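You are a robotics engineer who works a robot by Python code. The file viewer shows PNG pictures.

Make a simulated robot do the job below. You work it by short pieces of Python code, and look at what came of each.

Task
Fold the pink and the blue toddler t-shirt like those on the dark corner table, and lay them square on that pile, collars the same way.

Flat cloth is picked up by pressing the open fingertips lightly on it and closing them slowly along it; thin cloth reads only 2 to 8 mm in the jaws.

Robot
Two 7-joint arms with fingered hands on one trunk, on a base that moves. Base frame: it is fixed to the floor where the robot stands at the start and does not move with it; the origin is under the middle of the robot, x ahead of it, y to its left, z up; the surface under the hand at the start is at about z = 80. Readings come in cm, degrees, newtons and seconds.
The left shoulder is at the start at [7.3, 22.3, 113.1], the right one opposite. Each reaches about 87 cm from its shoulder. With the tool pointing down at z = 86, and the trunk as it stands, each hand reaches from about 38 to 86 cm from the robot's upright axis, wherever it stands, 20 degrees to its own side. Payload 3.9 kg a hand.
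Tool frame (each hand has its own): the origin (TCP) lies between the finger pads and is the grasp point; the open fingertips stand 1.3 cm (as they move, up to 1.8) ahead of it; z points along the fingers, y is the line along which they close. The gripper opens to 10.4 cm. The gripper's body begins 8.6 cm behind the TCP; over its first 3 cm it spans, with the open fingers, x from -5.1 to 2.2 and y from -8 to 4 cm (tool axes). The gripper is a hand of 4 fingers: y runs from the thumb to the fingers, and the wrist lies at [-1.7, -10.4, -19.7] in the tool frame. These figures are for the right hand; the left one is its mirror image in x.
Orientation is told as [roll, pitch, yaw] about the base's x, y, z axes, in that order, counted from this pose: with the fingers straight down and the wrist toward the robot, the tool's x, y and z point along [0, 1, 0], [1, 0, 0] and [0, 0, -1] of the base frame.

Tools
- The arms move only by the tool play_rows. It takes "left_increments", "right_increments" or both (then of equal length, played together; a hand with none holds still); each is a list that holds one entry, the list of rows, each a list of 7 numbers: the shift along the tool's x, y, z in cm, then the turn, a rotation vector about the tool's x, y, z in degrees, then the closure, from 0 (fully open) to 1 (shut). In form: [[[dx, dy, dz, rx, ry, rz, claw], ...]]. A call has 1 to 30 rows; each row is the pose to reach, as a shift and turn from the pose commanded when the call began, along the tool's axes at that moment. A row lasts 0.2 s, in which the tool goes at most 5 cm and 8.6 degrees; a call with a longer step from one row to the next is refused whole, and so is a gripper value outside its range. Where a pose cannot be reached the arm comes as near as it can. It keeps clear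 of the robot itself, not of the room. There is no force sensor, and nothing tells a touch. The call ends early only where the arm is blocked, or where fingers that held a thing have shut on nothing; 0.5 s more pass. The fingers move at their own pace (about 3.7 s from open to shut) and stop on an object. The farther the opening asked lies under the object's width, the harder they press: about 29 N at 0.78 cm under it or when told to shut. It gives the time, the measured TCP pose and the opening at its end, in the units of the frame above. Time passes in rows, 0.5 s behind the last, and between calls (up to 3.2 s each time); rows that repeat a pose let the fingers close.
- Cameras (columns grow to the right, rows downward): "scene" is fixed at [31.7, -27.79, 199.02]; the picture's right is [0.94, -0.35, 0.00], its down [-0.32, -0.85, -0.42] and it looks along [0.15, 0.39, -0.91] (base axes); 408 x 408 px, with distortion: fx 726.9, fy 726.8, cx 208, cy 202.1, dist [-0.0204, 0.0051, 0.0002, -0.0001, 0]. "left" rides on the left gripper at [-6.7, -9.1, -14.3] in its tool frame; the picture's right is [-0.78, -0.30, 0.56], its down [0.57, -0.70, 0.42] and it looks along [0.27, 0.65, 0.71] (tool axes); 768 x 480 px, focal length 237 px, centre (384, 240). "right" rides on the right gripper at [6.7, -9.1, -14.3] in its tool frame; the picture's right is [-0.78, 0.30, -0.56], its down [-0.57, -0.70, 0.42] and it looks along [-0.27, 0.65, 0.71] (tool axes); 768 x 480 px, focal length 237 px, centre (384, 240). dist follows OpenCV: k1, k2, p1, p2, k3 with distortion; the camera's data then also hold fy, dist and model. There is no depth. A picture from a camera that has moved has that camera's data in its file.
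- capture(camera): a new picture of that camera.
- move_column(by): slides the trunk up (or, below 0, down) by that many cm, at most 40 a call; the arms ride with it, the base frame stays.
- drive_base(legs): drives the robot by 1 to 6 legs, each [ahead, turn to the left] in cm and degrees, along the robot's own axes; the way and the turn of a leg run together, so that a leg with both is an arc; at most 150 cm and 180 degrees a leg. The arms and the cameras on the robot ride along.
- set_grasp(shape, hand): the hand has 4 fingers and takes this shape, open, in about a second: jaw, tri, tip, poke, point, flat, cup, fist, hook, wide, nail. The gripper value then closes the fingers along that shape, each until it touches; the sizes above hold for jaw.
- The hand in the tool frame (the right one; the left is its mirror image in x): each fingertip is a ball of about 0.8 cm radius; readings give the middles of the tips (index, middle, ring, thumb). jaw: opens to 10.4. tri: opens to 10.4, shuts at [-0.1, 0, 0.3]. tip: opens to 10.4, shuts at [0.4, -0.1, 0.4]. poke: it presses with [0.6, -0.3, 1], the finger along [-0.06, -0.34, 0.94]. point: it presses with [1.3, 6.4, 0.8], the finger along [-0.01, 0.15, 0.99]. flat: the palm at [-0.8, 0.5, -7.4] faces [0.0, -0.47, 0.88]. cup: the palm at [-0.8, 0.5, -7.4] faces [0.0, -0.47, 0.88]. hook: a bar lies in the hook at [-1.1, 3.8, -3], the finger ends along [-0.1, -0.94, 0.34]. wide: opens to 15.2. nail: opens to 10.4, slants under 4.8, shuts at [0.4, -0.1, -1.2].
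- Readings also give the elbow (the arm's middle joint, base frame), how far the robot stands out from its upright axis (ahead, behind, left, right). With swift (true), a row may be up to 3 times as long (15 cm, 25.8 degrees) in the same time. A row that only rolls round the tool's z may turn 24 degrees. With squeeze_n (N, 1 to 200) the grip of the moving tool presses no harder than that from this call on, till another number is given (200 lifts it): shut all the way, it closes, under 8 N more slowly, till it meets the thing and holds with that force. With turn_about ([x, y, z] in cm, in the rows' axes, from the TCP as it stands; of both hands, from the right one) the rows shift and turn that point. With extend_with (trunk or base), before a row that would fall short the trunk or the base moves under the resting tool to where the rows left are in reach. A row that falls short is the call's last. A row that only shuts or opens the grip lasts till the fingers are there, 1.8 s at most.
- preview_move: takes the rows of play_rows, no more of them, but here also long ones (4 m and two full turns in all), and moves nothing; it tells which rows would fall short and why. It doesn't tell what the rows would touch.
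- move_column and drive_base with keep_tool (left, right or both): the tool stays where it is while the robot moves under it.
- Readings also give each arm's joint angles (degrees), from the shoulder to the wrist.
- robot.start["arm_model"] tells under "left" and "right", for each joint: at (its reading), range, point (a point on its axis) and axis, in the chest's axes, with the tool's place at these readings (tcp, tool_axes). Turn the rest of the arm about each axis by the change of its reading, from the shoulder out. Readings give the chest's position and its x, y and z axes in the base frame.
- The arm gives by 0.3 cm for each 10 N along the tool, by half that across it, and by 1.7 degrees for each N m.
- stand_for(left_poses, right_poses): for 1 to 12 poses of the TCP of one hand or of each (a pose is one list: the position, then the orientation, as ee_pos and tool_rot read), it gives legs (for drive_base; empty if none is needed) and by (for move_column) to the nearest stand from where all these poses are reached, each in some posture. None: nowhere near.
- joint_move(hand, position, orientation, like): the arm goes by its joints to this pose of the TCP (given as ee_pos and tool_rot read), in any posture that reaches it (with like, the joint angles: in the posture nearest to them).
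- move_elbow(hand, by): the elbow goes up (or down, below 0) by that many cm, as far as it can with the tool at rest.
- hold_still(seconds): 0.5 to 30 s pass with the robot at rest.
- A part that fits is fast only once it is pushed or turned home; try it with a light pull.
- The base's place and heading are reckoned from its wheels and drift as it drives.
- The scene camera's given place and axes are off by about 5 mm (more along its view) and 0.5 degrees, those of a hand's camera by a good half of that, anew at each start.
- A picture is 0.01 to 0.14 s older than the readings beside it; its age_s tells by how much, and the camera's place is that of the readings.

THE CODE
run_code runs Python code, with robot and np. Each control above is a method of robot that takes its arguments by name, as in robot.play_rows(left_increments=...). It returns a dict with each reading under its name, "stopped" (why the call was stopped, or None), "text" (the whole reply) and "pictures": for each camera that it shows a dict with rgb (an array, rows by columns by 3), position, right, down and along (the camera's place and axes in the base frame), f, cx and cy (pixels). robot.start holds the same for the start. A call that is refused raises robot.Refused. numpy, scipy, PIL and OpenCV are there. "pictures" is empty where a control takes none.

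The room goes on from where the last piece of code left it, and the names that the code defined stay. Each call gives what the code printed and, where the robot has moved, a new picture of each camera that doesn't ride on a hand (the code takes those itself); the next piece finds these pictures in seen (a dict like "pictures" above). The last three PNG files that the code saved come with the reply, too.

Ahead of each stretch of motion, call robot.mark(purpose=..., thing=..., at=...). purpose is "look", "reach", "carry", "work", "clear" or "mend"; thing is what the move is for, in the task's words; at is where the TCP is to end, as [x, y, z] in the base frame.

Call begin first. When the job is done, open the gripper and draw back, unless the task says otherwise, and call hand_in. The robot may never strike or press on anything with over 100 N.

Request:
begin()

```text
The code runs in /workdir/runs/start0.
clock: 0.0
left_ee_pos: [50.09, 31.83, 101.04]
left_tool_rot: [0.0, 0.5, 0.3]
left_finger_gap: 10.36
left_shape: jaw
left_fingertips: [[-1.26, 5.91, 0.24], [1.11, 5.98, 0.39], [3.5, 5.97, -0.01], [-0.06, -6.01, 0.1]]
left_joint angles: [9.4, 70.3, 6.5, 134.2, 60.8, -88.0, 41.7]
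left_elbow: [12.99, 49.41, 104.31]
right_ee_pos: [52.27, -12.0, 102.81]
right_tool_rot: [-0.3, 0.5, 0.1]
right_finger_gap: 10.37
right_shape: jaw
right_fingertips: [[1.11, 5.87, 0.39], [-1.13, 5.98, 0.39], [-3.55, 5.89, 0.01], [0.09, -6.0, 0.11]]
right_joint angles: [57.8, 60.6, -30.5, 114.8, -120.5, 96.0, -127.8]
right_elbow: [28.79, -42.78, 110.42]
trunk travel left (down, up): [-58.3, 35.7]
robot x, y, heading: [0.17, 0.11, -0.2]
stands out: [60.0, 24.0, 57.0, 50.0]
chest position: [0.01, -0.01, 113.02]
chest axes: [[1.0, 0.0, -0.0002], [0.0, 1.0, -0.0001], [0.0002, 0.0001, 1.0]]
at 0 s; pictures: scene
```

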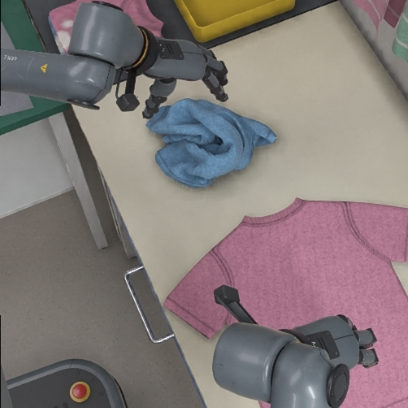

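```python
import numpy as np, json
from PIL import Image
print(robot.start.keys())
print({k:v for k,v in robot.start.items() if k not in('pictures','text')})
pics={}
for c in ['scene','left','right']:
    r=robot.capture(camera=c)
    p=r['pictures'][c]
    pics[c]=p
    print(c,{k:v for k,v in p.items() if k!='rgb'})
    im=Image.fromarray(p['rgb'])
    if c=='scene': im=im.resize((1224,1224),Image.LANCZOS)
    else: im=im.resize((1536,960),Image.LANCZOS)
    im.save(c+'0.png')
```

```text
dict_keys(['stopped', 'text', 'clock', 'left_ee_pos', 'left_tool_rot', 'left_finger_gap', 'left_shape', 'left_fingertips', 'left_joint angles', 'left_elbow', 'right_ee_pos', 'right_tool_rot', 'right_finger_gap', 'right_shape', 'right_fingertips', 'right_joint angles', 'right_elbow', 'trunk travel left (down, up)', 'robot x, y, heading', 'stands out', 'chest position', 'chest axes', 'pictures', 'arm_model'])
{'stopped': None, 'clock': 0.0, 'left_ee_pos': [50.09, 31.83, 101.04], 'left_tool_rot': [0.0, 0.5, 0.3], 'left_finger_gap': 10.36, 'left_shape': 'jaw', 'left_fingertips': [[-1.26, 5.91, 0.24], [1.11, 5.98, 0.39], [3.5, 5.97, -0.01], [-0.06, -6.01, 0.1]], 'left_joint angles': [9.4, 70.3, 6.5, 134.2, 60.8, -88.0, 41.7], 'left_elbow': [12.99, 49.41, 104.31], 'right_ee_pos': [52.27, -12.0, 102.81], 'right_tool_rot': [-0.3, 0.5, 0.1], 'right_finger_gap': 10.37, 'right_shape': 'jaw', 'right_fingertips': [[1.11, 5.87, 0.39], [-1.13, 5.98, 0.39], [-3.55, 5.89, 0.01], [0.09, -6.0, 0.11]], 'right_joint angles': [57.8, 60.6, -30.5, 114.8, -120.5, 96.0, -127.8], 'right_elbow': [28.79, -42.78, 110.42], 'trunk travel left (down, up)': [-58.3, 35.7], 'robot x, y, heading': [0.17, 0.11, -0.2], 'stands out': [60.0, 24.0, 57.0, 50.0], 'chest position': [0.01, -0.01, 113.02], 'chest axes': [[1.0, 0.0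, -0.0002], [0.0, 1.0, -0.0001], [0.0002, 0.0001, 1.0]], 'arm_model': {'left': {'at': [9.4, 70.35, 6.53, 134.24, 60.76, -88.02, 41.69], 'range': [[-66.0, 170.0], [-23.0, 147.0], [-147.0, 147.0], [2.0, 144.0], [-164.0, 164.0], [-115.0, 115.0], [-172.0, 172.0]], 'point': [[6.98, 15.35, 0.01], [7.32, 22.29, 0.04], [8.17, 30.44, -2.81], [13.03, 49.43, -8.69], [22.04, 44.19, -4.31], [39.75, 33.46, 7.78], [43.02, 33.47, 3.37]], 'axis': [[0.0, -0.9553, -0.2956], [0.9866, -0.0483, 0.1562], [-0.098, -0.9394, 0.3286], [0.2422, -0.3427, -0.9077], [-0.6231, 0.6621, -0.4163], [-0.5306, -0.7489, -0.3969], [-0.5957, -0.0036, 0.8032]], 'slides': [False, False, False, False, False, False, False], 'tcp': [50.05, 31.84, -11.95], 'tool_axes': [[-0.0047, 1.0, 0.0009], [1.0, 0.0048, -0.0076], [-0.0076, 0.0009, -1.0]]}, 'right': {'at': [57.79, 60.61, -30.49, 114.85, -120.52, 96.01, -127.77], 'range': [[-66.0, 170.0], [-23.0, 147.0], [-147.0, 147.0], [2.0, 144.0], [-164.0, 164.0], [-115.0, 115.0], [-172.0, 172.0]], 'point': [[6.98, -15.36, 0.01], [8.72, -22.03, 0.92], [14.05, -28.72, -0.52], [28.74, -42.8, -2.67], [35.99, -35.63, 2.21], [41.96, -13.6, 9.55], [45.23, -13.62, 5.13]], 'axis': [[0.0, -0.9554, 0.2955], [-0.5329, -0.25, -0.8084], [0.6145, -0.7711, -0.1666], [-0.2309, -0.3778, 0.8966], [0.4263, 0.7891, 0.4423], [-0.6362, 0.6091, -0.4736], [0.5949, -0.0036, -0.8038]], 'slides': [False, False, False, False, False, False, False], 'tcp': [52.23, -12.01, -10.2], 'tool_axes': [[-0.0012, 1.0, -0.0054], [1.0, 0.0012, -0.0087], [-0.0086, -0.0054, -1.0]]}}}
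scene {'position': array([ 31.7 , -27.79, 199.02]), 'right': array([ 0.9358, -0.3527,  0.    ]), 'down': array([-0.3203, -0.85  , -0.4182]), 'along': array([ 0.1475,  0.3914, -0.9083]), 'f': 726.9, 'cx': 208.0, 'cy': 202.1, 'fy': 726.8, 'dist': array([-0.0204,  0.0051,  0.0002, -0.0001,  0.    ]), 'model': 'radial', 'age_s': 0.102}
left {'position': array([ 41.17,  25.08, 115.37]), 'right': array([-0.2973, -0.7763, -0.5558]), 'down': array([-0.708 ,  0.5698, -0.4171]), 'along': array([ 0.6406,  0.2695, -0.7191]), 'f': 237.0, 'cx': 384.0, 'cy': 240.0, 'age_s': 0.11}
right {'position': array([ 43.34,  -5.38, 117.12]), 'right': array([ 0.3031, -0.7729,  0.5575]), 'down': array([-0.7049, -0.5755, -0.4147]), 'along': array([ 0.6413, -0.2673, -0.7192]), 'f': 237.0, 'cx': 384.0, 'cy': 240.0, 'age_s': 0.101}
at 0 s; pictures: scene0.png, left0.png, right0.png
```

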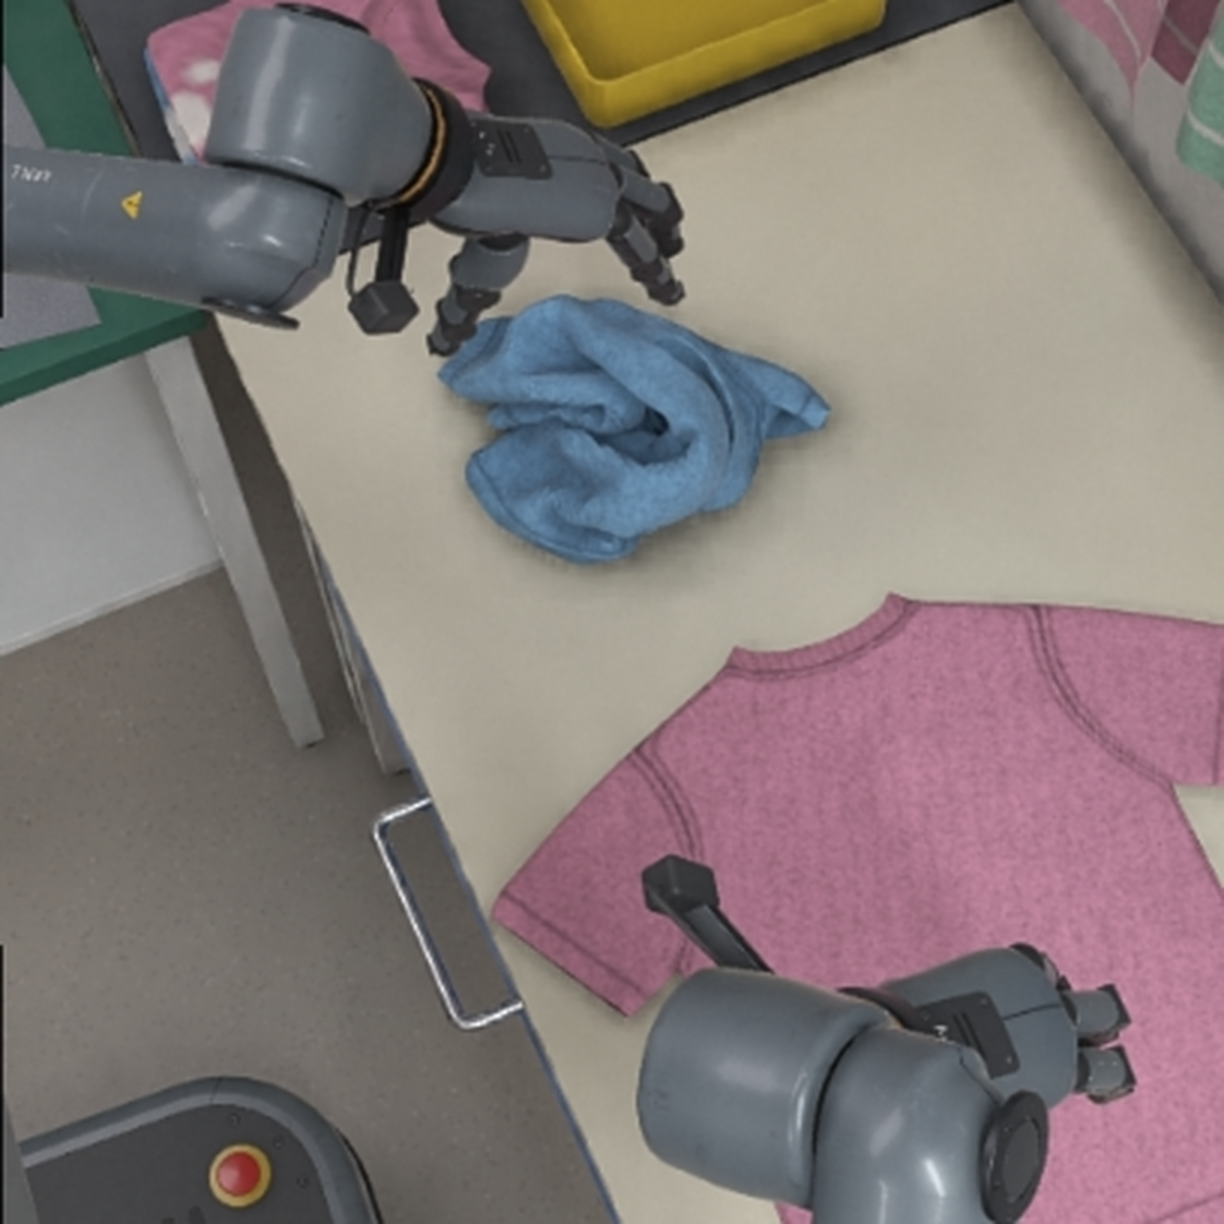

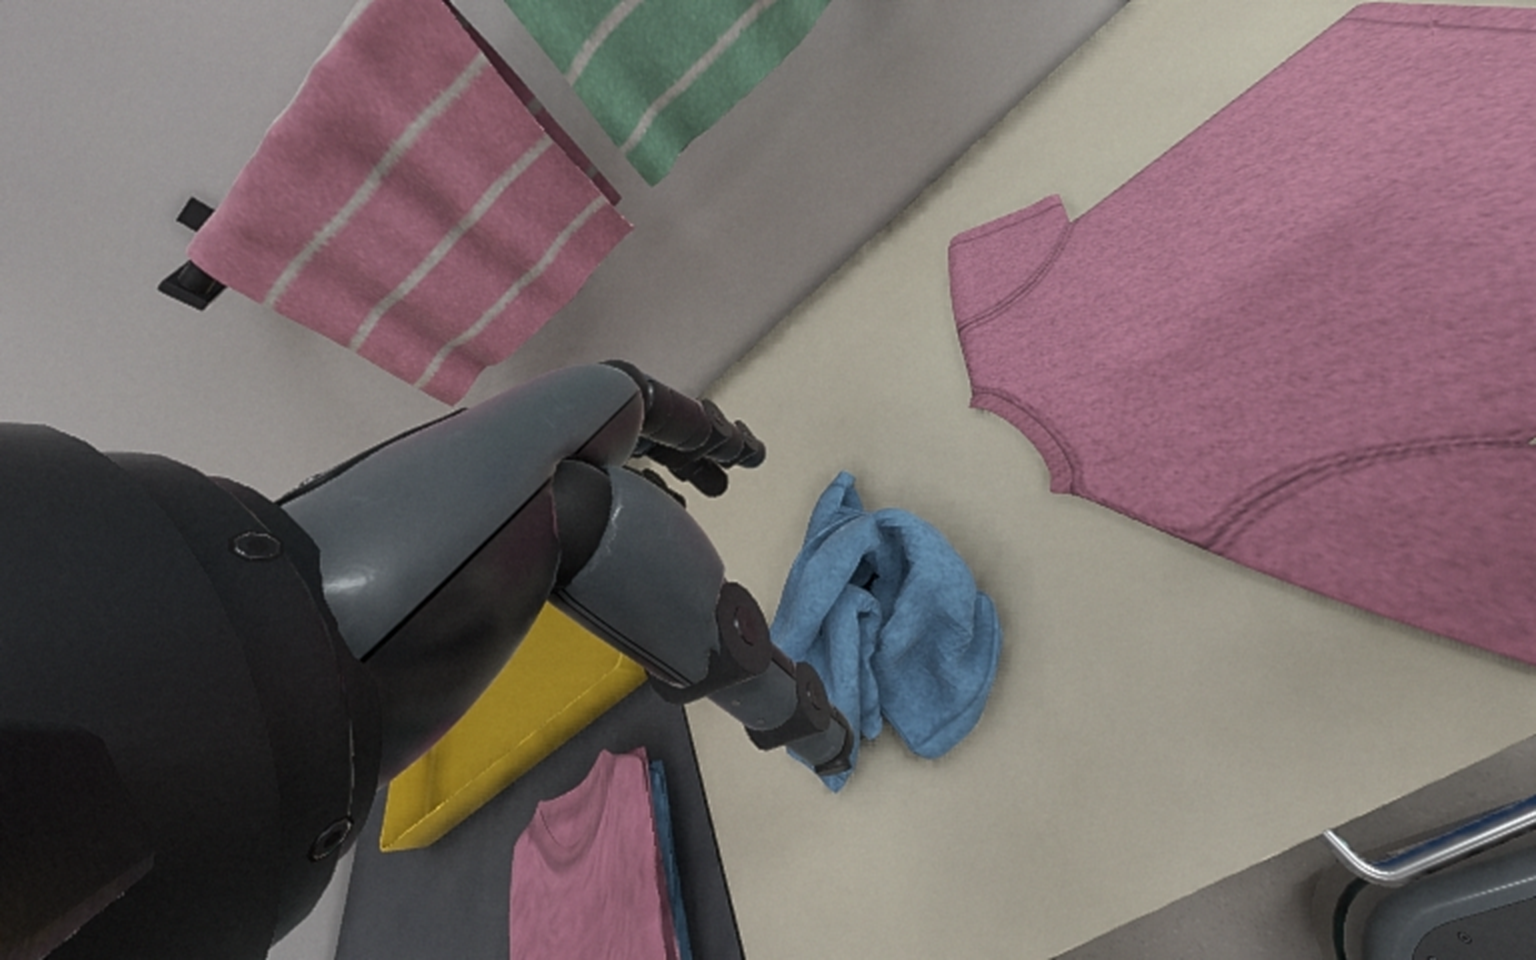

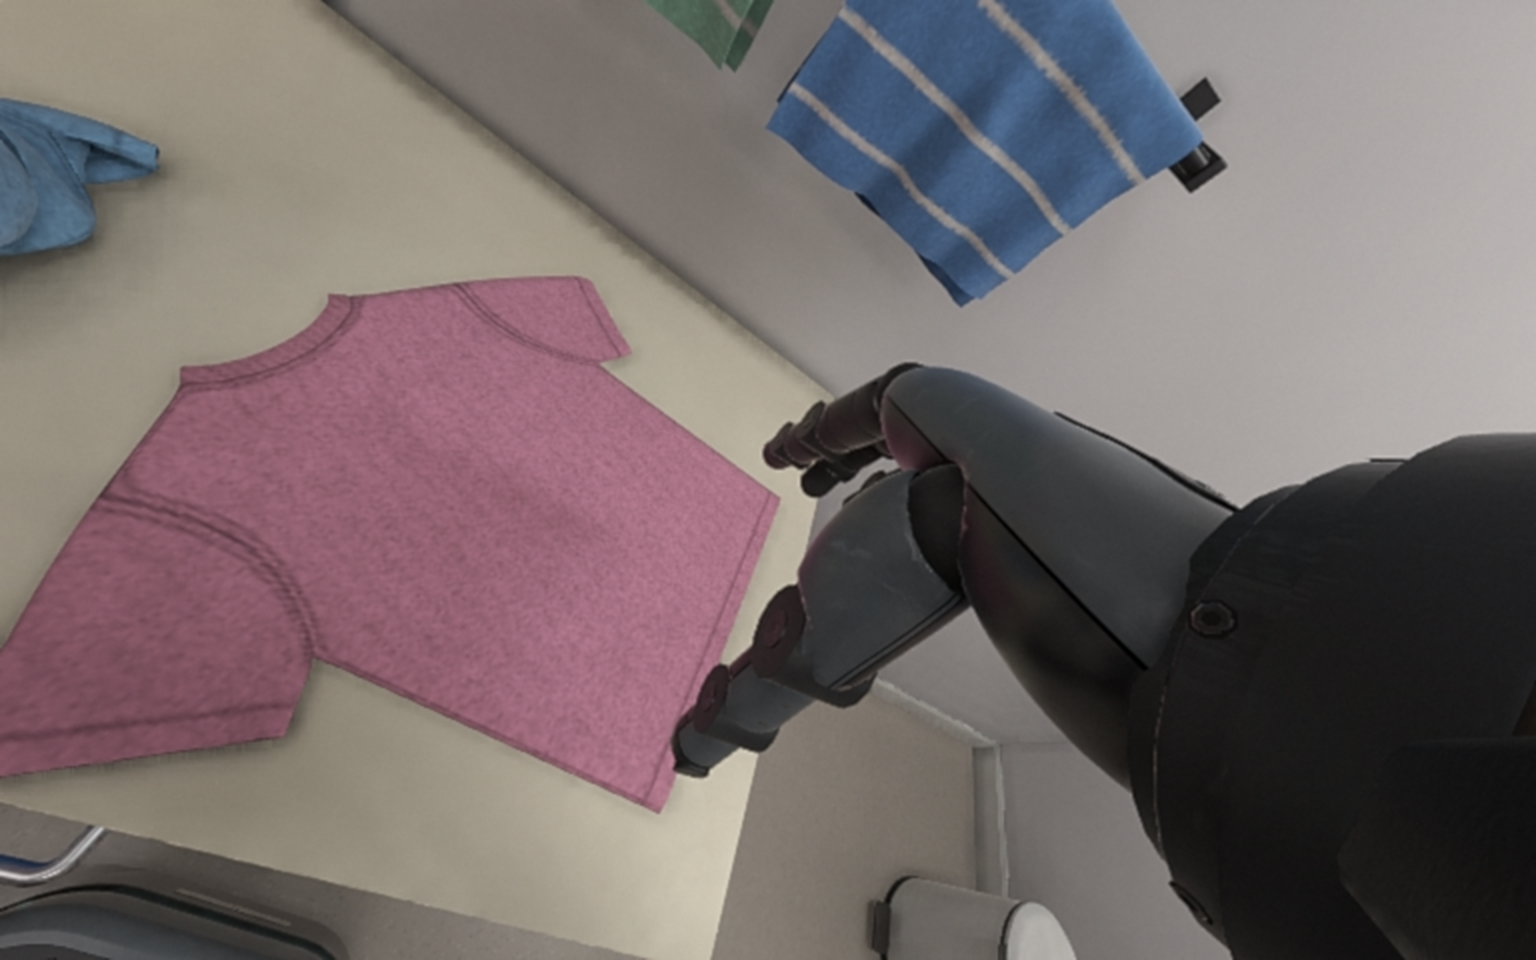

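```python
import cv2
from PIL import ImageDraw
from scipy.spatial.transform import Rotation as Rot
def proj(p,P):
    P=np.asarray(P,float); d=P-p['position']
    x=d@p['right']; y=d@p['down']; z=d@p['along']
    z=np.where(z<1e-3,1e-3,z)
    x=x/z;y=y/z
    if 'dist' in p and p['dist'] is not None:
        k1,k2,p1,p2,k3=p['dist']; r2=x*x+y*y
        f=1+k1*r2+k2*r2**2+k3*r2**3
        x,y=x*f+2*p1*x*y+p2*(r2+2*x*x), y*f+p1*(r2+2*y*y)+2*p2*x*y
    return np.stack([p['cx']+p['f']*x,p['cy']+p.get('fy',p['f'])*y],-1)
def ray(p,u,v):
    x=(u-p['cx'])/p['f']; y=(v-p['cy'])/p.get('fy',p['f'])
    if 'dist' in p and p['dist'] is not None:
        q=cv2.undistortPoints(np.array([[[x,y]]],float),np.eye(3),np.array(p['dist'],float))[0,0]; x,y=q
    d=p['along']+x*p['right']+y*p['down']
    return d/np.linalg.norm(d)
def back(p,u,v,z=80,s=1):
    d=ray(p,u/s,v/s); t=(z-p['position'][2])/d[2]
    return p['position']+t*d
def tri(obs):
    A=np.zeros((3,3));b=np.zeros(3)
    for p,u,v in obs:
        d=ray(p,u,v);M=np.eye(3)-np.outer(d,d);A+=M;b+=M@p['position']
    X=np.linalg.solve(A,b)
    return X,[np.round(np.linalg.norm(np.cross(X-p['position'],ray(p,u,v))),2) for p,u,v in obs]
def ortho(p,z=80,xr=(20,110),yr=(-50,100),s=8,grid=10,name=None):
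    # picture: up = +x, left = +y
    xs=np.arange(xr[1],xr[0],-1/s); ys=np.arange(yr[1],yr[0],-1/s)
    X,Y=np.meshgrid(xs,ys,indexing='ij')
    uv=proj(p,np.stack([X,Y,np.full_like(X,z)],-1)).astype(np.float32)
    im=cv2.remap(p['rgb'],uv[...,0]-0.5,uv[...,1]-0.5,cv2.INTER_CUBIC)
    im=Image.fromarray(im)
    if grid:
        d=ImageDraw.Draw(im,'RGBA')
        for x in range(int(np.ceil(xr[0]/grid))*grid,int(xr[1])+1,grid):
            v=(xr[1]-x)*s; d.line([(0,v),(im.width,v)],fill=(255,255,255,70)); d.text((2,v+1),str(x),fill=(255,255,0,255))
        for y in range(int(np.ceil(yr[0]/grid))*grid,int(yr[1])+1,grid):
            u=(yr[1]-y)*s; d.line([(u,0),(u,im.height)],fill=(255,255,255,70)); d.text((u+2,2),str(y),fill=(255,255,0,255))
    if name: im.save(name)
    return im
for c in pics: ortho(pics[c],name='o_'+c+'.png')
S,L,R=pics['scene'],pics['left'],pics['right']
for nm,obs in {
 'collarFar':[(S,891/3,594/3),(L,971/2,405/2),(R,330/2,294/2)],
 'collarNear':[(S,734/3,647/3),(L,1052/2,491/2),(R,181/2,367/2)],
 'farsleeve_top':[(L,950/2,239/2),(R,590/2,278/2)],
 'farsleeve_bot':[(L,1059/2,195/2),(R,631/2,353/2)],
 'farhem':[(L,1360/2,3/2),(R,780/2,497/2)],
 'nearsleeve_bot':[(S,630/3,1017/3),(R,285/2,737/2)],
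 'pile corner':[(S,489/3,68/3),(L,645/2,746/2)],
 'bluetip':[(S,830/3,411/3),(L,846/2,472/2),(R,159/2,150/2)],
 }.items():
    print(nm,tri(obs))
```

```text
collarFar (array([66.57232458, 18.88383282, 78.79902879]), [np.float64(0.21), np.float64(0.22), np.float64(0.37)])
collarNear (array([56.28644375, 18.89197339, 78.9802083 ]), [np.float64(0.22), np.float64(0.17), np.float64(0.33)])
farsleeve_top (array([86.71387389,  8.64641842, 78.04974643]), [np.float64(0.24), np.float64(0.24)])
farsleeve_bot (array([80.92258726,  0.20282166, 78.58425055]), [np.float64(0.28), np.float64(0.28)])
farhem (array([ 77.13070537, -21.89470344,  78.56252657]), [np.float64(0.3), np.float64(0.3)])
nearsleeve_bot (array([42.23256041, -0.6960352 , 82.94721538]), [np.float64(0.03), np.float64(0.03)])
pile corner (array([60.21841645, 74.4221392 , 65.88571046]), [np.float64(1.0), np.float64(1.0)])
bluetip (array([67.57351881, 31.09741157, 80.19654597]), [np.float64(0.37), np.float64(0.23), np.float64(0.28)])
at 0 s; pictures: o_scene.png, o_left.png, o_right.png
```

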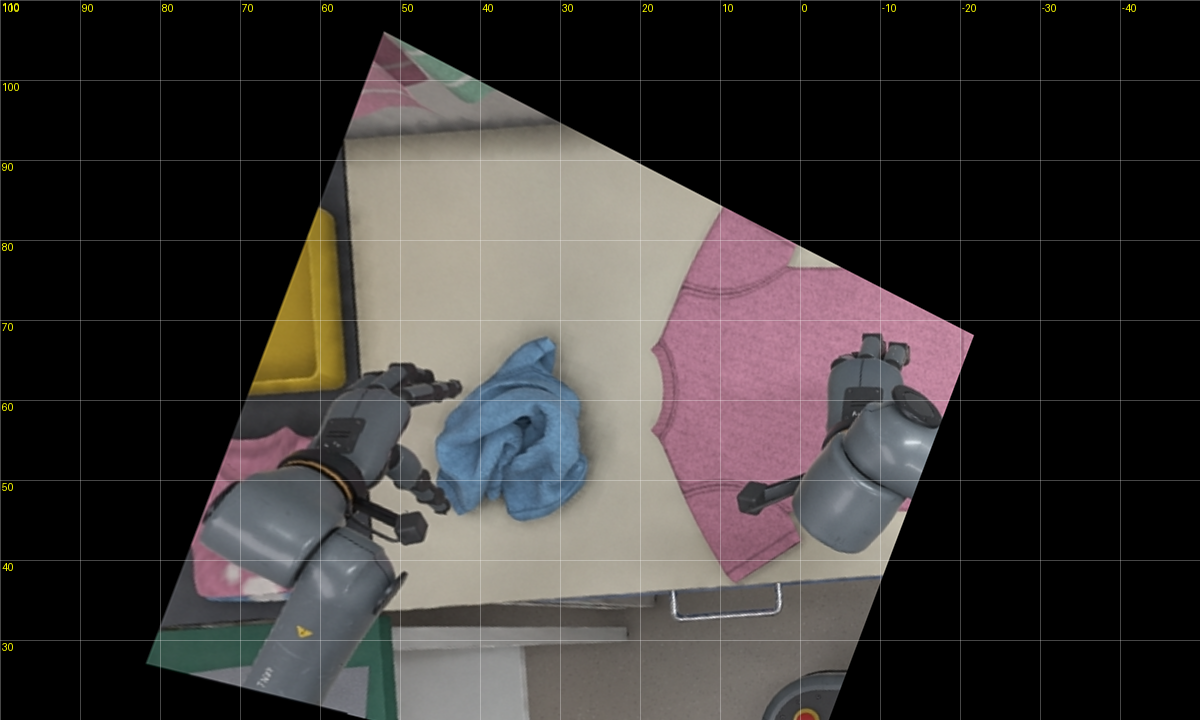

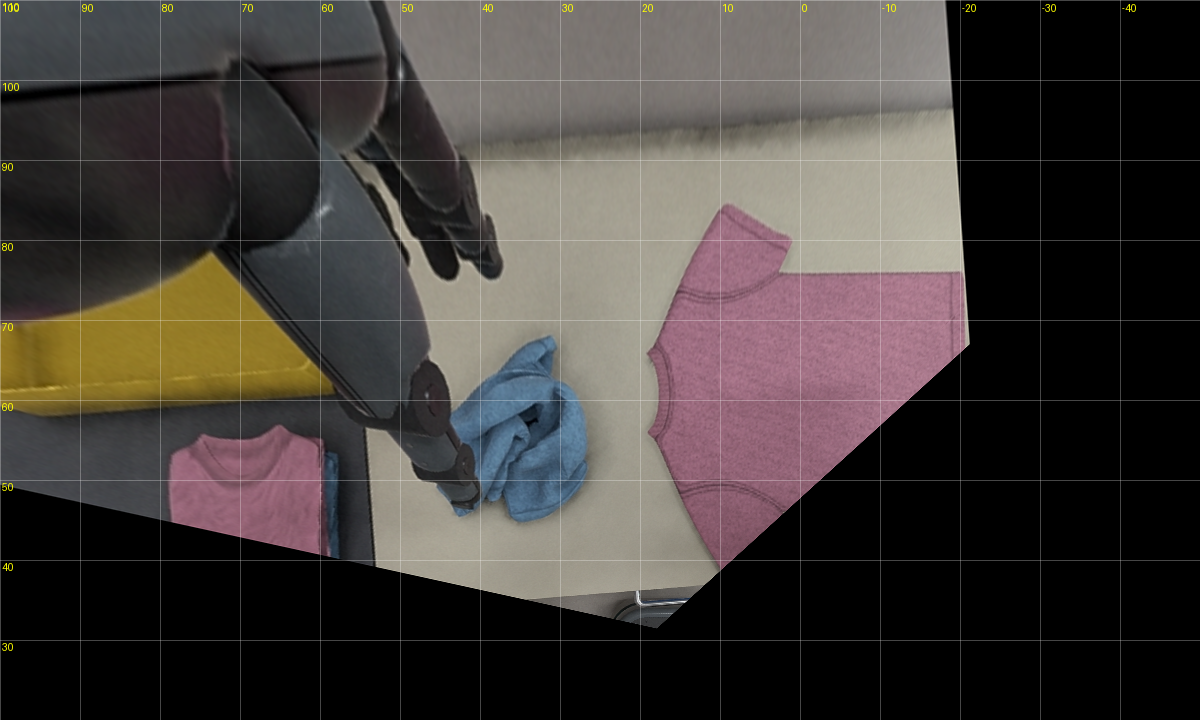

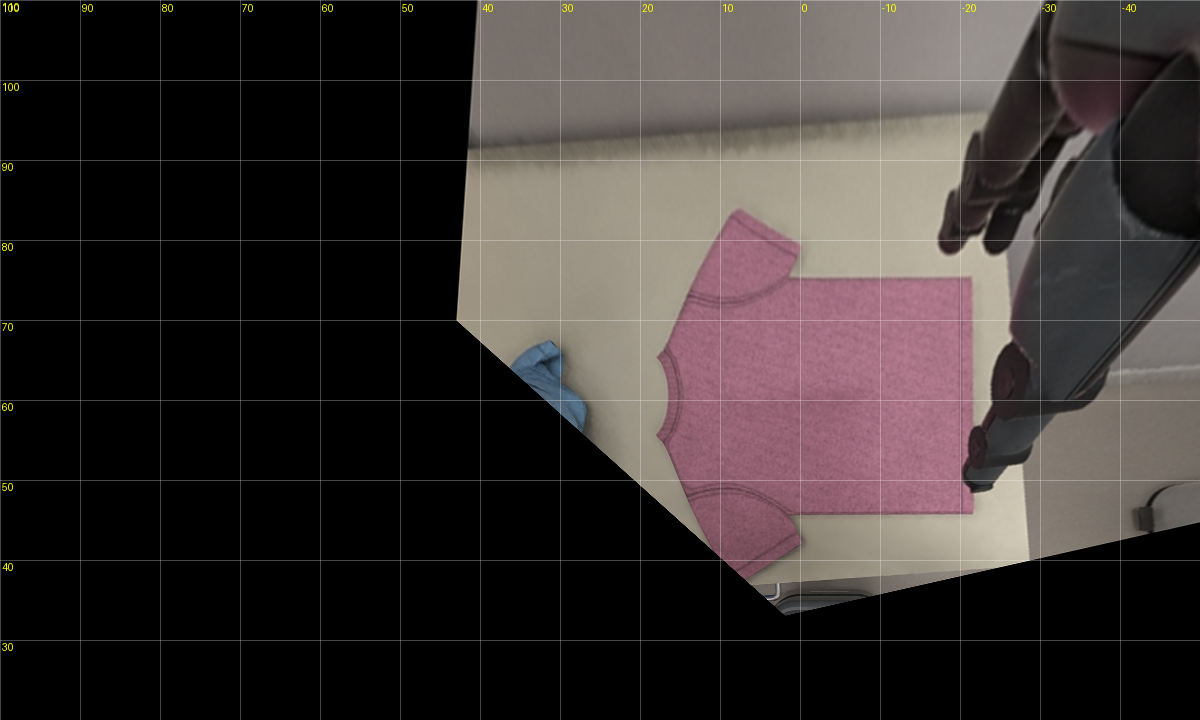

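```python
def crop(p,box,k,name):
    im=Image.fromarray(p['rgb']).crop(box); im=im.resize((im.width*k,im.height*k),Image.BICUBIC); im.save(name); return im
crop(L,(220,330,400,480),7,'a.png')
crop(S,(20,0,220,110),6,'b.png')
crop(S,(130,80,290,200),7,'c.png')
for nm,obs in {
 'pile collar R':[(S,489/3,68/3),(L,604/2,749/2)],
 'tub corner':[(S,600/3,85/3),(L,624/2,655/2)],
 }.items():
    print(nm,tri(obs))
```

```text
pile collar R (array([56.29389036, 63.16649716, 81.60108426]), [np.float64(0.02), np.float64(0.02)])
tub corner (array([62.30487046, 57.54231976, 83.61354302]), [np.float64(0.16), np.float64(0.16)])
at 0 s; pictures: a.png, b.png, c.png
```

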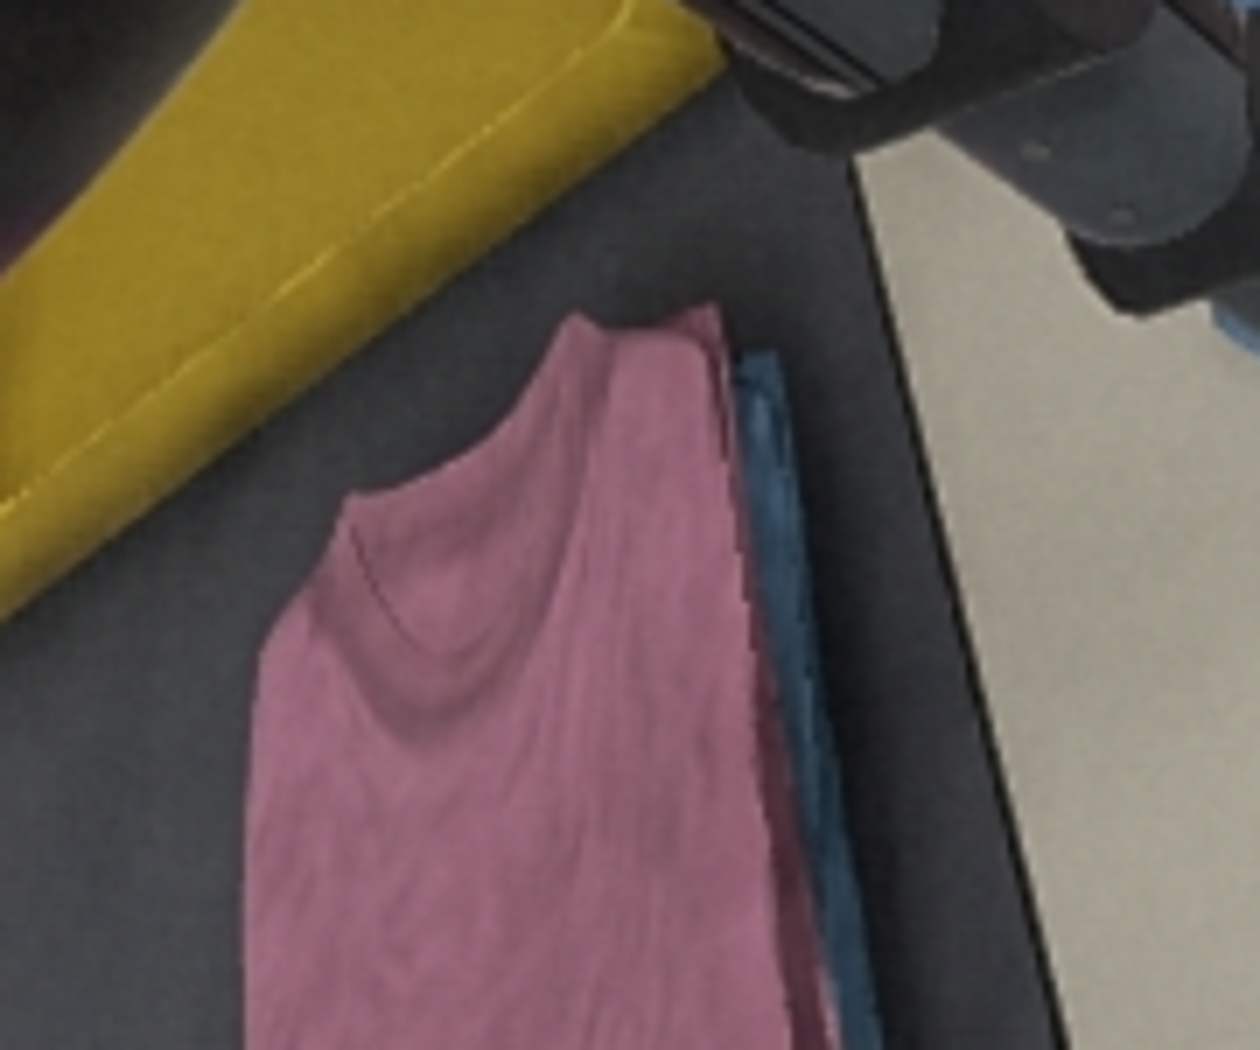

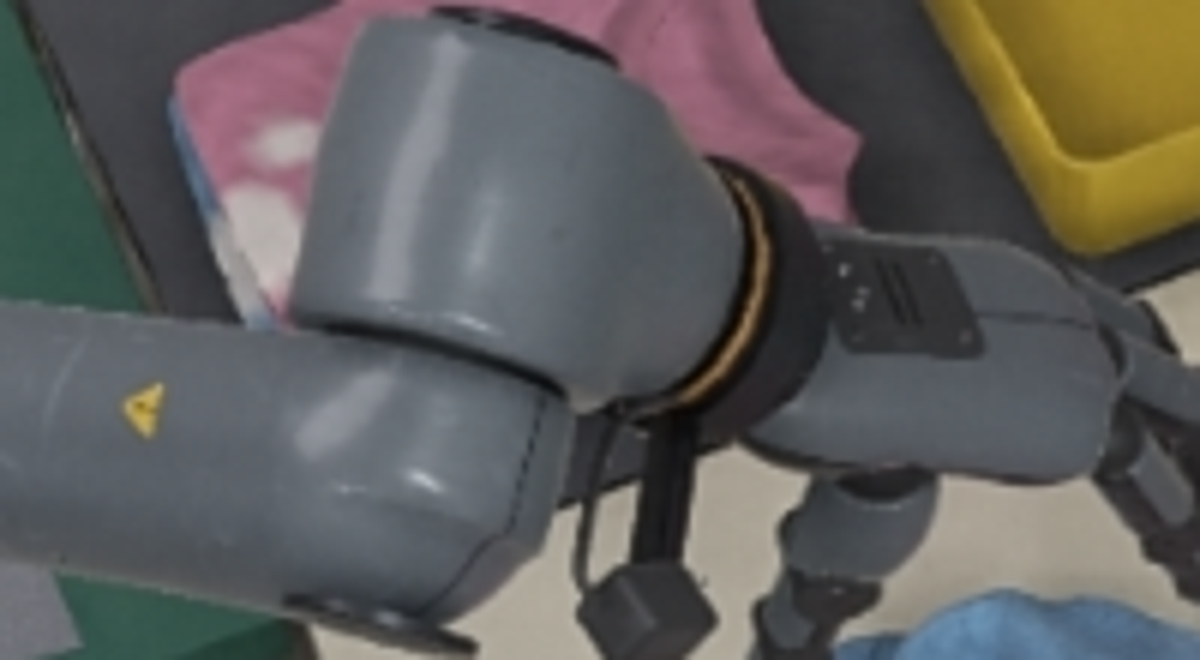

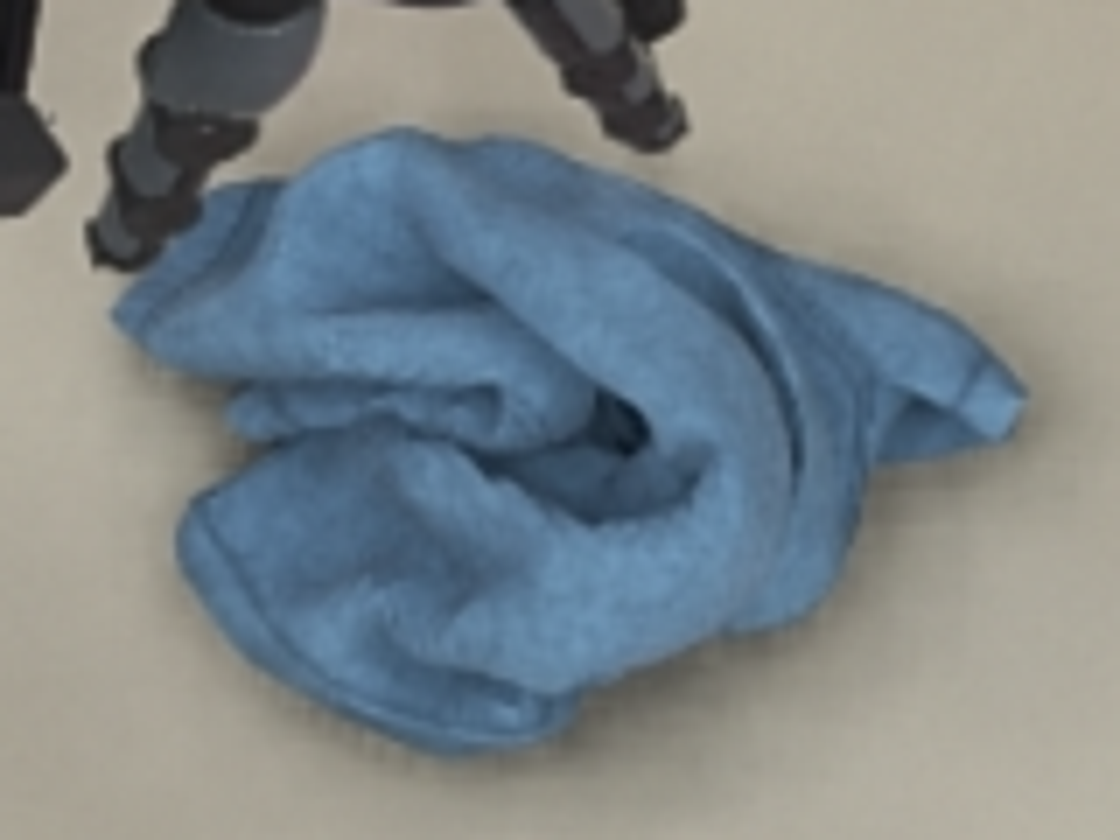

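```python
import time, datetime
from scipy.spatial.transform import Slerp
from scipy.interpolate import PchipInterpolator, CubicSpline
R0=np.array([[0,1,0],[1,0,0],[0,0,-1]],float).T
def RM(rpy): return Rot.from_euler('xyz',rpy,degrees=True).as_matrix()@R0
def RPY(M): return Rot.from_matrix(M@R0.T).as_euler('xyz',degrees=True)
last=dict(robot.start)
cmd={h:dict(p=np.array(last[h+'_ee_pos'],float),R=RM(last[h+'_tool_rot']),c=0.0) for h in('left','right')}
def sync(hs=('left','right')):
    for h in hs:
        cmd[h]['p']=np.array(last[h+'_ee_pos'],float); cmd[h]['R']=RM(last[h+'_tool_rot'])
def rows_from(h,poses):
    p0,Rr=cmd[h]['p'],cmd[h]['R']; out=[]
    for p,M,c in poses:
        out.append([float(v) for v in list(Rr.T@(np.array(p)-p0))+list(Rot.from_matrix(Rr.T@M).as_rotvec(degrees=True))+[min(1,max(0,c))]])
    return out
def status(r=None,tips=False):
    r=r or last
    for h in('left','right'):
        print(h,'pos',r[h+'_ee_pos'],'cmd',np.round(cmd[h]['p'],2),'rot',r[h+'_tool_rot'],'gap',r[h+'_finger_gap'],'c',round(cmd[h]['c'],2),'J',r[h+'_joint angles'])
        if tips: print('   tips',r[h+'_fingertips'],'elbow',r[h+'_elbow'])
    print('t',r['clock'],'stopped',r['stopped'],'chest',r['chest position'],'base',r['robot x, y, heading'])
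def play(left=None,right=None,**kw):
    global last
    n=len(left or right)
    for i in range(0,n,30):
        a={}
        if left: a['left_increments']=[rows_from('left',left[i:i+30])]
        if right: a['right_increments']=[rows_from('right',right[i:i+30])]
        r=robot.play_rows(**a,**kw); last=r
        for h,ps in(('left',left),('right',right)):
            if ps:
                p,M,c=ps[i:i+30][-1]; cmd[h]=dict(p=np.array(p,float),R=M,c=c)
        if r['stopped']:
            print('STOPPED',r['stopped']); print(r['text']); sync([h for h,ps in(('left',left),('right',right)) if ps]); return r
    return r
def preview(left=None,right=None):
    a={}
    if left: a['left_increments']=[rows_from('left',left)]
    if right: a['right_increments']=[rows_from('right',right)]
    r=robot.preview_move(**a); return r['text']
def W(p,rpy,c=0): return (np.array(p,float),RM(rpy),c)
print(preview(left=[W((45,10,90),(0,0,0)),W((39.5,4.5,81),(0,0,0))],right=[W((48,-20,90),(0,0,0)),W((47,-19,81),(0,0,0))]))
print(preview(left=[W((45,10,90),(0,0,15)),W((39.5,4.5,81),(0,0,30))]))
print(preview(left=[W((45,10,90),(0,0,0)),W((83,4.5,81),(0,0,0))],right=[W((48,-20,90),(0,0,0)),W((76,-19,81),(0,0,0))]))
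print(preview(left=[W((45,10,90),(0,0,0)),W((83,4.5,81),(0,0,-30))]))
ortho(L,z=81.5,xr=(30,65),yr=(50,90),s=25,grid=5,name='a.png')
ortho(S,z=81.5,xr=(30,65),yr=(50,90),s=25,grid=5,name='b.png')
```

```text
every row is in reach
left fingertips at the last pose, as now bent (base frame): [[45.4, 3.3, 80.7], [45.5, 5.6, 80.6], [45.5, 8.0, 81.0], [33.5, 4.5, 80.9]]
right fingertips at the last pose, as now bent (base frame): [[52.9, -17.8, 80.7], [53.0, -20.1, 80.6], [52.9, -22.5, 81.0], [41.0, -19.0, 80.9]]
every row is in reach
left fingertips at the last pose, as now bent (base frame): [[45.2, 6.4, 80.7], [44.1, 8.5, 80.6], [42.9, 10.6, 81.0], [34.3, 1.5, 80.9]]
left hand would fall short: row 2 (row 2: the arm is stretched; short by 2.8 cm and 0.0 degrees; no clear posture reaches the last pose from here; it does with the base 10.0 cm ahead and 0.0 to the left; with extend_with the robot looks for a place from which the rows are in reach)
left fingertips at the last pose, as now bent (base frame): [[88.9, 3.3, 80.8], [89.0, 5.6, 80.7], [89.0, 8.0, 81.1], [77.0, 4.5, 80.9]]
right fingertips at the last pose, as now bent (base frame): [[81.9, -17.8, 80.7], [82.0, -20.1, 80.6], [81.9, -22.5, 81.0], [70.0, -19.0, 80.9]]
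left hand would fall short: row 2 (row 2: the arm is stretched; short by 3.6 cm and 3.0 degrees; no clear posture reaches the last pose from here; it does with the base 10.0 cm ahead and 0.0 to the left; with extend_with the robot looks for a place from which the rows are in reach)
left fingertips at the last pose, as now bent (base frame): [[87.5, 0.5, 80.7], [88.7, 2.5, 80.7], [89.9, 4.5, 81.1], [77.8, 7.5, 80.9]]
at 0 s; pictures: scene, a.png, b.png
```

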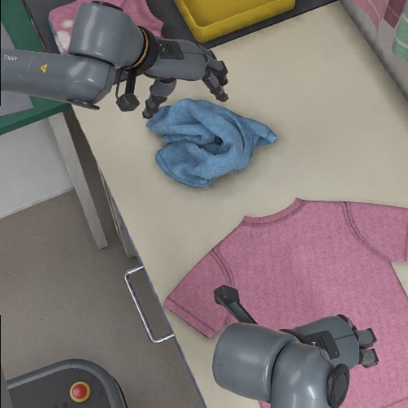

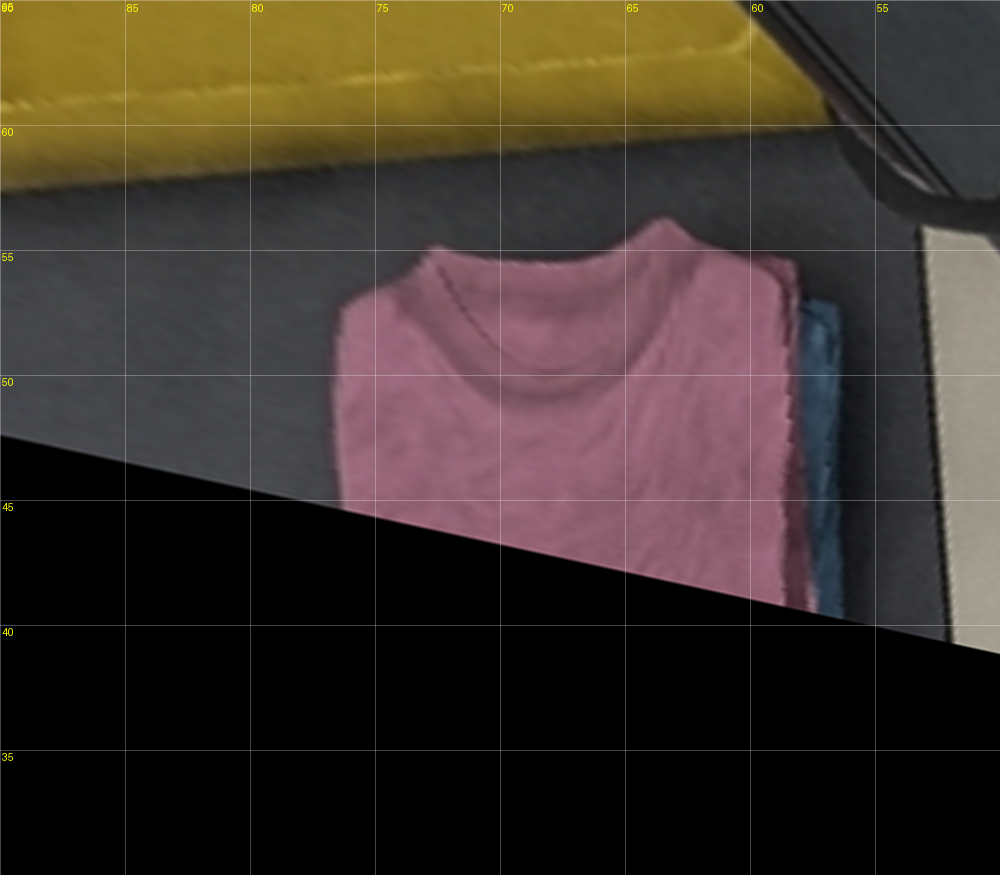

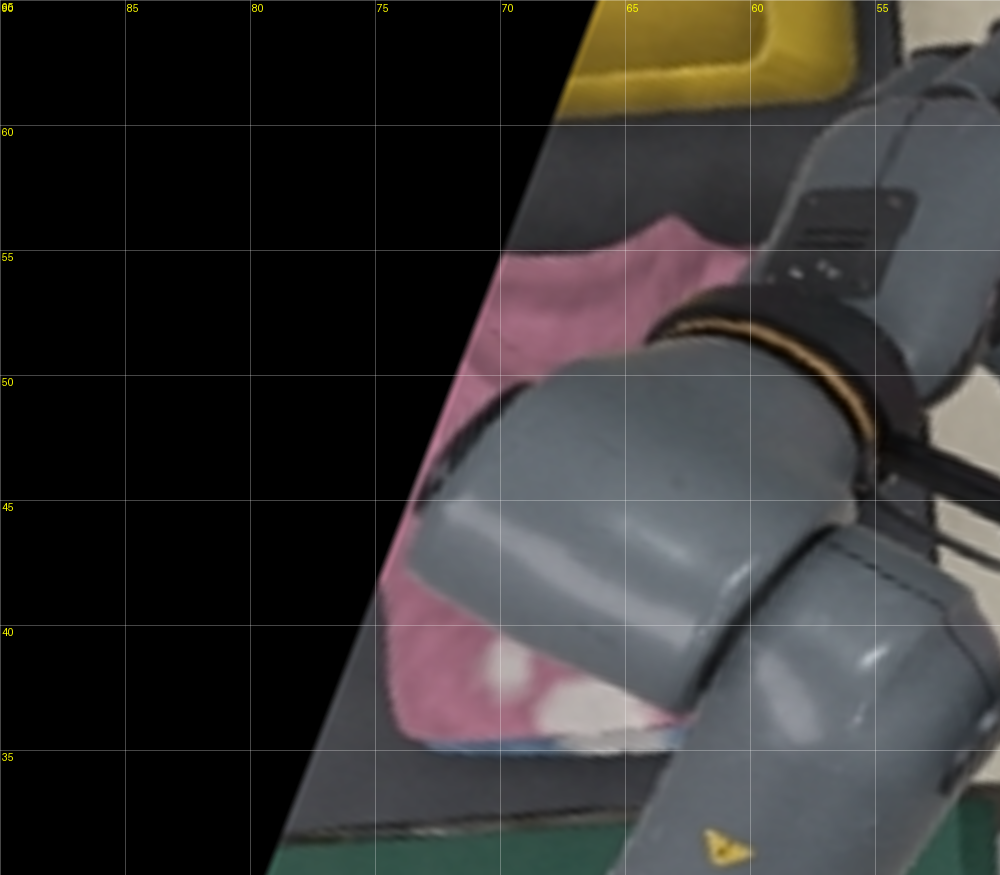

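```python
def traj(h,keys,ease=True):
    """keys: list of (row, pos, rpy, c); starts at the commanded pose"""
    t=[0]+[k[0] for k in keys]
    P=[cmd[h]['p']]+[np.array(k[1],float) for k in keys]
    E=[RPY(cmd[h]['R'])]+[np.array(k[2],float) for k in keys]
    for i in range(1,len(E)): E[i]=E[i]+360*np.round((E[i-1]-E[i])/360)
    C=[cmd[h]['c']]+[k[3] for k in keys]
    Y=np.hstack([np.array(P),np.array(E),np.array(C)[:,None]])
    if ease:
        t=[-1.5]+t+[t[-1]+1.5]; Y=np.vstack([Y[:1],Y,Y[-1:]])
    f=PchipInterpolator(t,Y,axis=0)
    return [(y[:3],RM(y[3:6]),float(y[6])) for y in f(np.arange(1,keys[-1][0]+1))]
def chk(h,ps):
    p,M=cmd[h]['p'],cmd[h]['R']; a=b=0
    for q,N,c in ps:
        a=max(a,np.linalg.norm(q-p)); b=max(b,np.degrees(Rot.from_matrix(M.T@N).magnitude())); p,M=q,N
    return round(a,2),round(b,2)
def cap(c,name=None,k=2):
    p=robot.capture(camera=c)['pictures'][c]
    if name:
        im=Image.fromarray(p['rgb']); im.resize((im.width*k,im.height*k),Image.LANCZOS).save(name)
    return p
l=traj('left',[(12,(40.5,5,87),(0,0,20),0.5)]); r=traj('right',[(12,(47,-18.5,87),(0,0,0),0.5)])
print(chk('left',l),chk('right',r),preview(l,r))
robot.mark(purpose='reach',thing='pink t-shirt, near sleeve and hem corner',at=[40.5,5,81])
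t0=time.time(); play(l,r); print('wall',time.time()-t0); status(tips=True)
L1=cap('left','a.png'); R1=cap('right','b.png'); S1=cap('scene','c.png',3)
```

```text
(np.float64(3.93), np.float64(2.44)) (np.float64(2.22), np.float64(0.07)) every row is in reach
left fingertips at the last pose, as now bent (base frame): [[46.4, 5.9, 86.7], [45.7, 8.1, 86.6], [44.9, 10.4, 87.0], [34.8, 3.0, 86.9]]
right fingertips at the last pose, as now bent (base frame): [[52.9, -17.3, 86.7], [53.0, -19.6, 86.6], [52.9, -22.0, 87.0], [41.0, -18.5, 86.9]]
wall 3.9012115001678467
left pos [40.47, 5.09, 87.0] cmd [40.5  5.  87. ] rot [0.2, -0.1, 19.8] gap 5.0 c 0.5 J [47.3, 43.9, -72.7, 141.3, 22.8, -115.2, 110.3]
   tips [[-1.02, 3.28, 0.43], [1.1, 3.45, 0.43], [3.21, 3.35, -0.02], [-0.03, -3.19, 0.35]] elbow [29.0, 37.3, 99.7]
right pos [46.96, -18.54, 86.99] cmd [ 47.  -18.5  87. ] rot [0.1, -0.1, 0.1] gap 4.92 c 0.5 J [28.5, 76.6, -30.8, 129.0, -130.1, 71.9, -122.9]
   tips [[1.04, 3.24, 0.54], [-1.15, 3.3, 0.39], [-3.28, 3.4, -0.04], [0.02, -3.24, 0.32]] elbow [17.9, -49.08, 108.01]
t 3.2 stopped None chest [-0.0, -0.02, 112.93] base [0.17, 0.11, -0.2]
at 3 s; pictures: scene, a.png, b.png, c.png
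```

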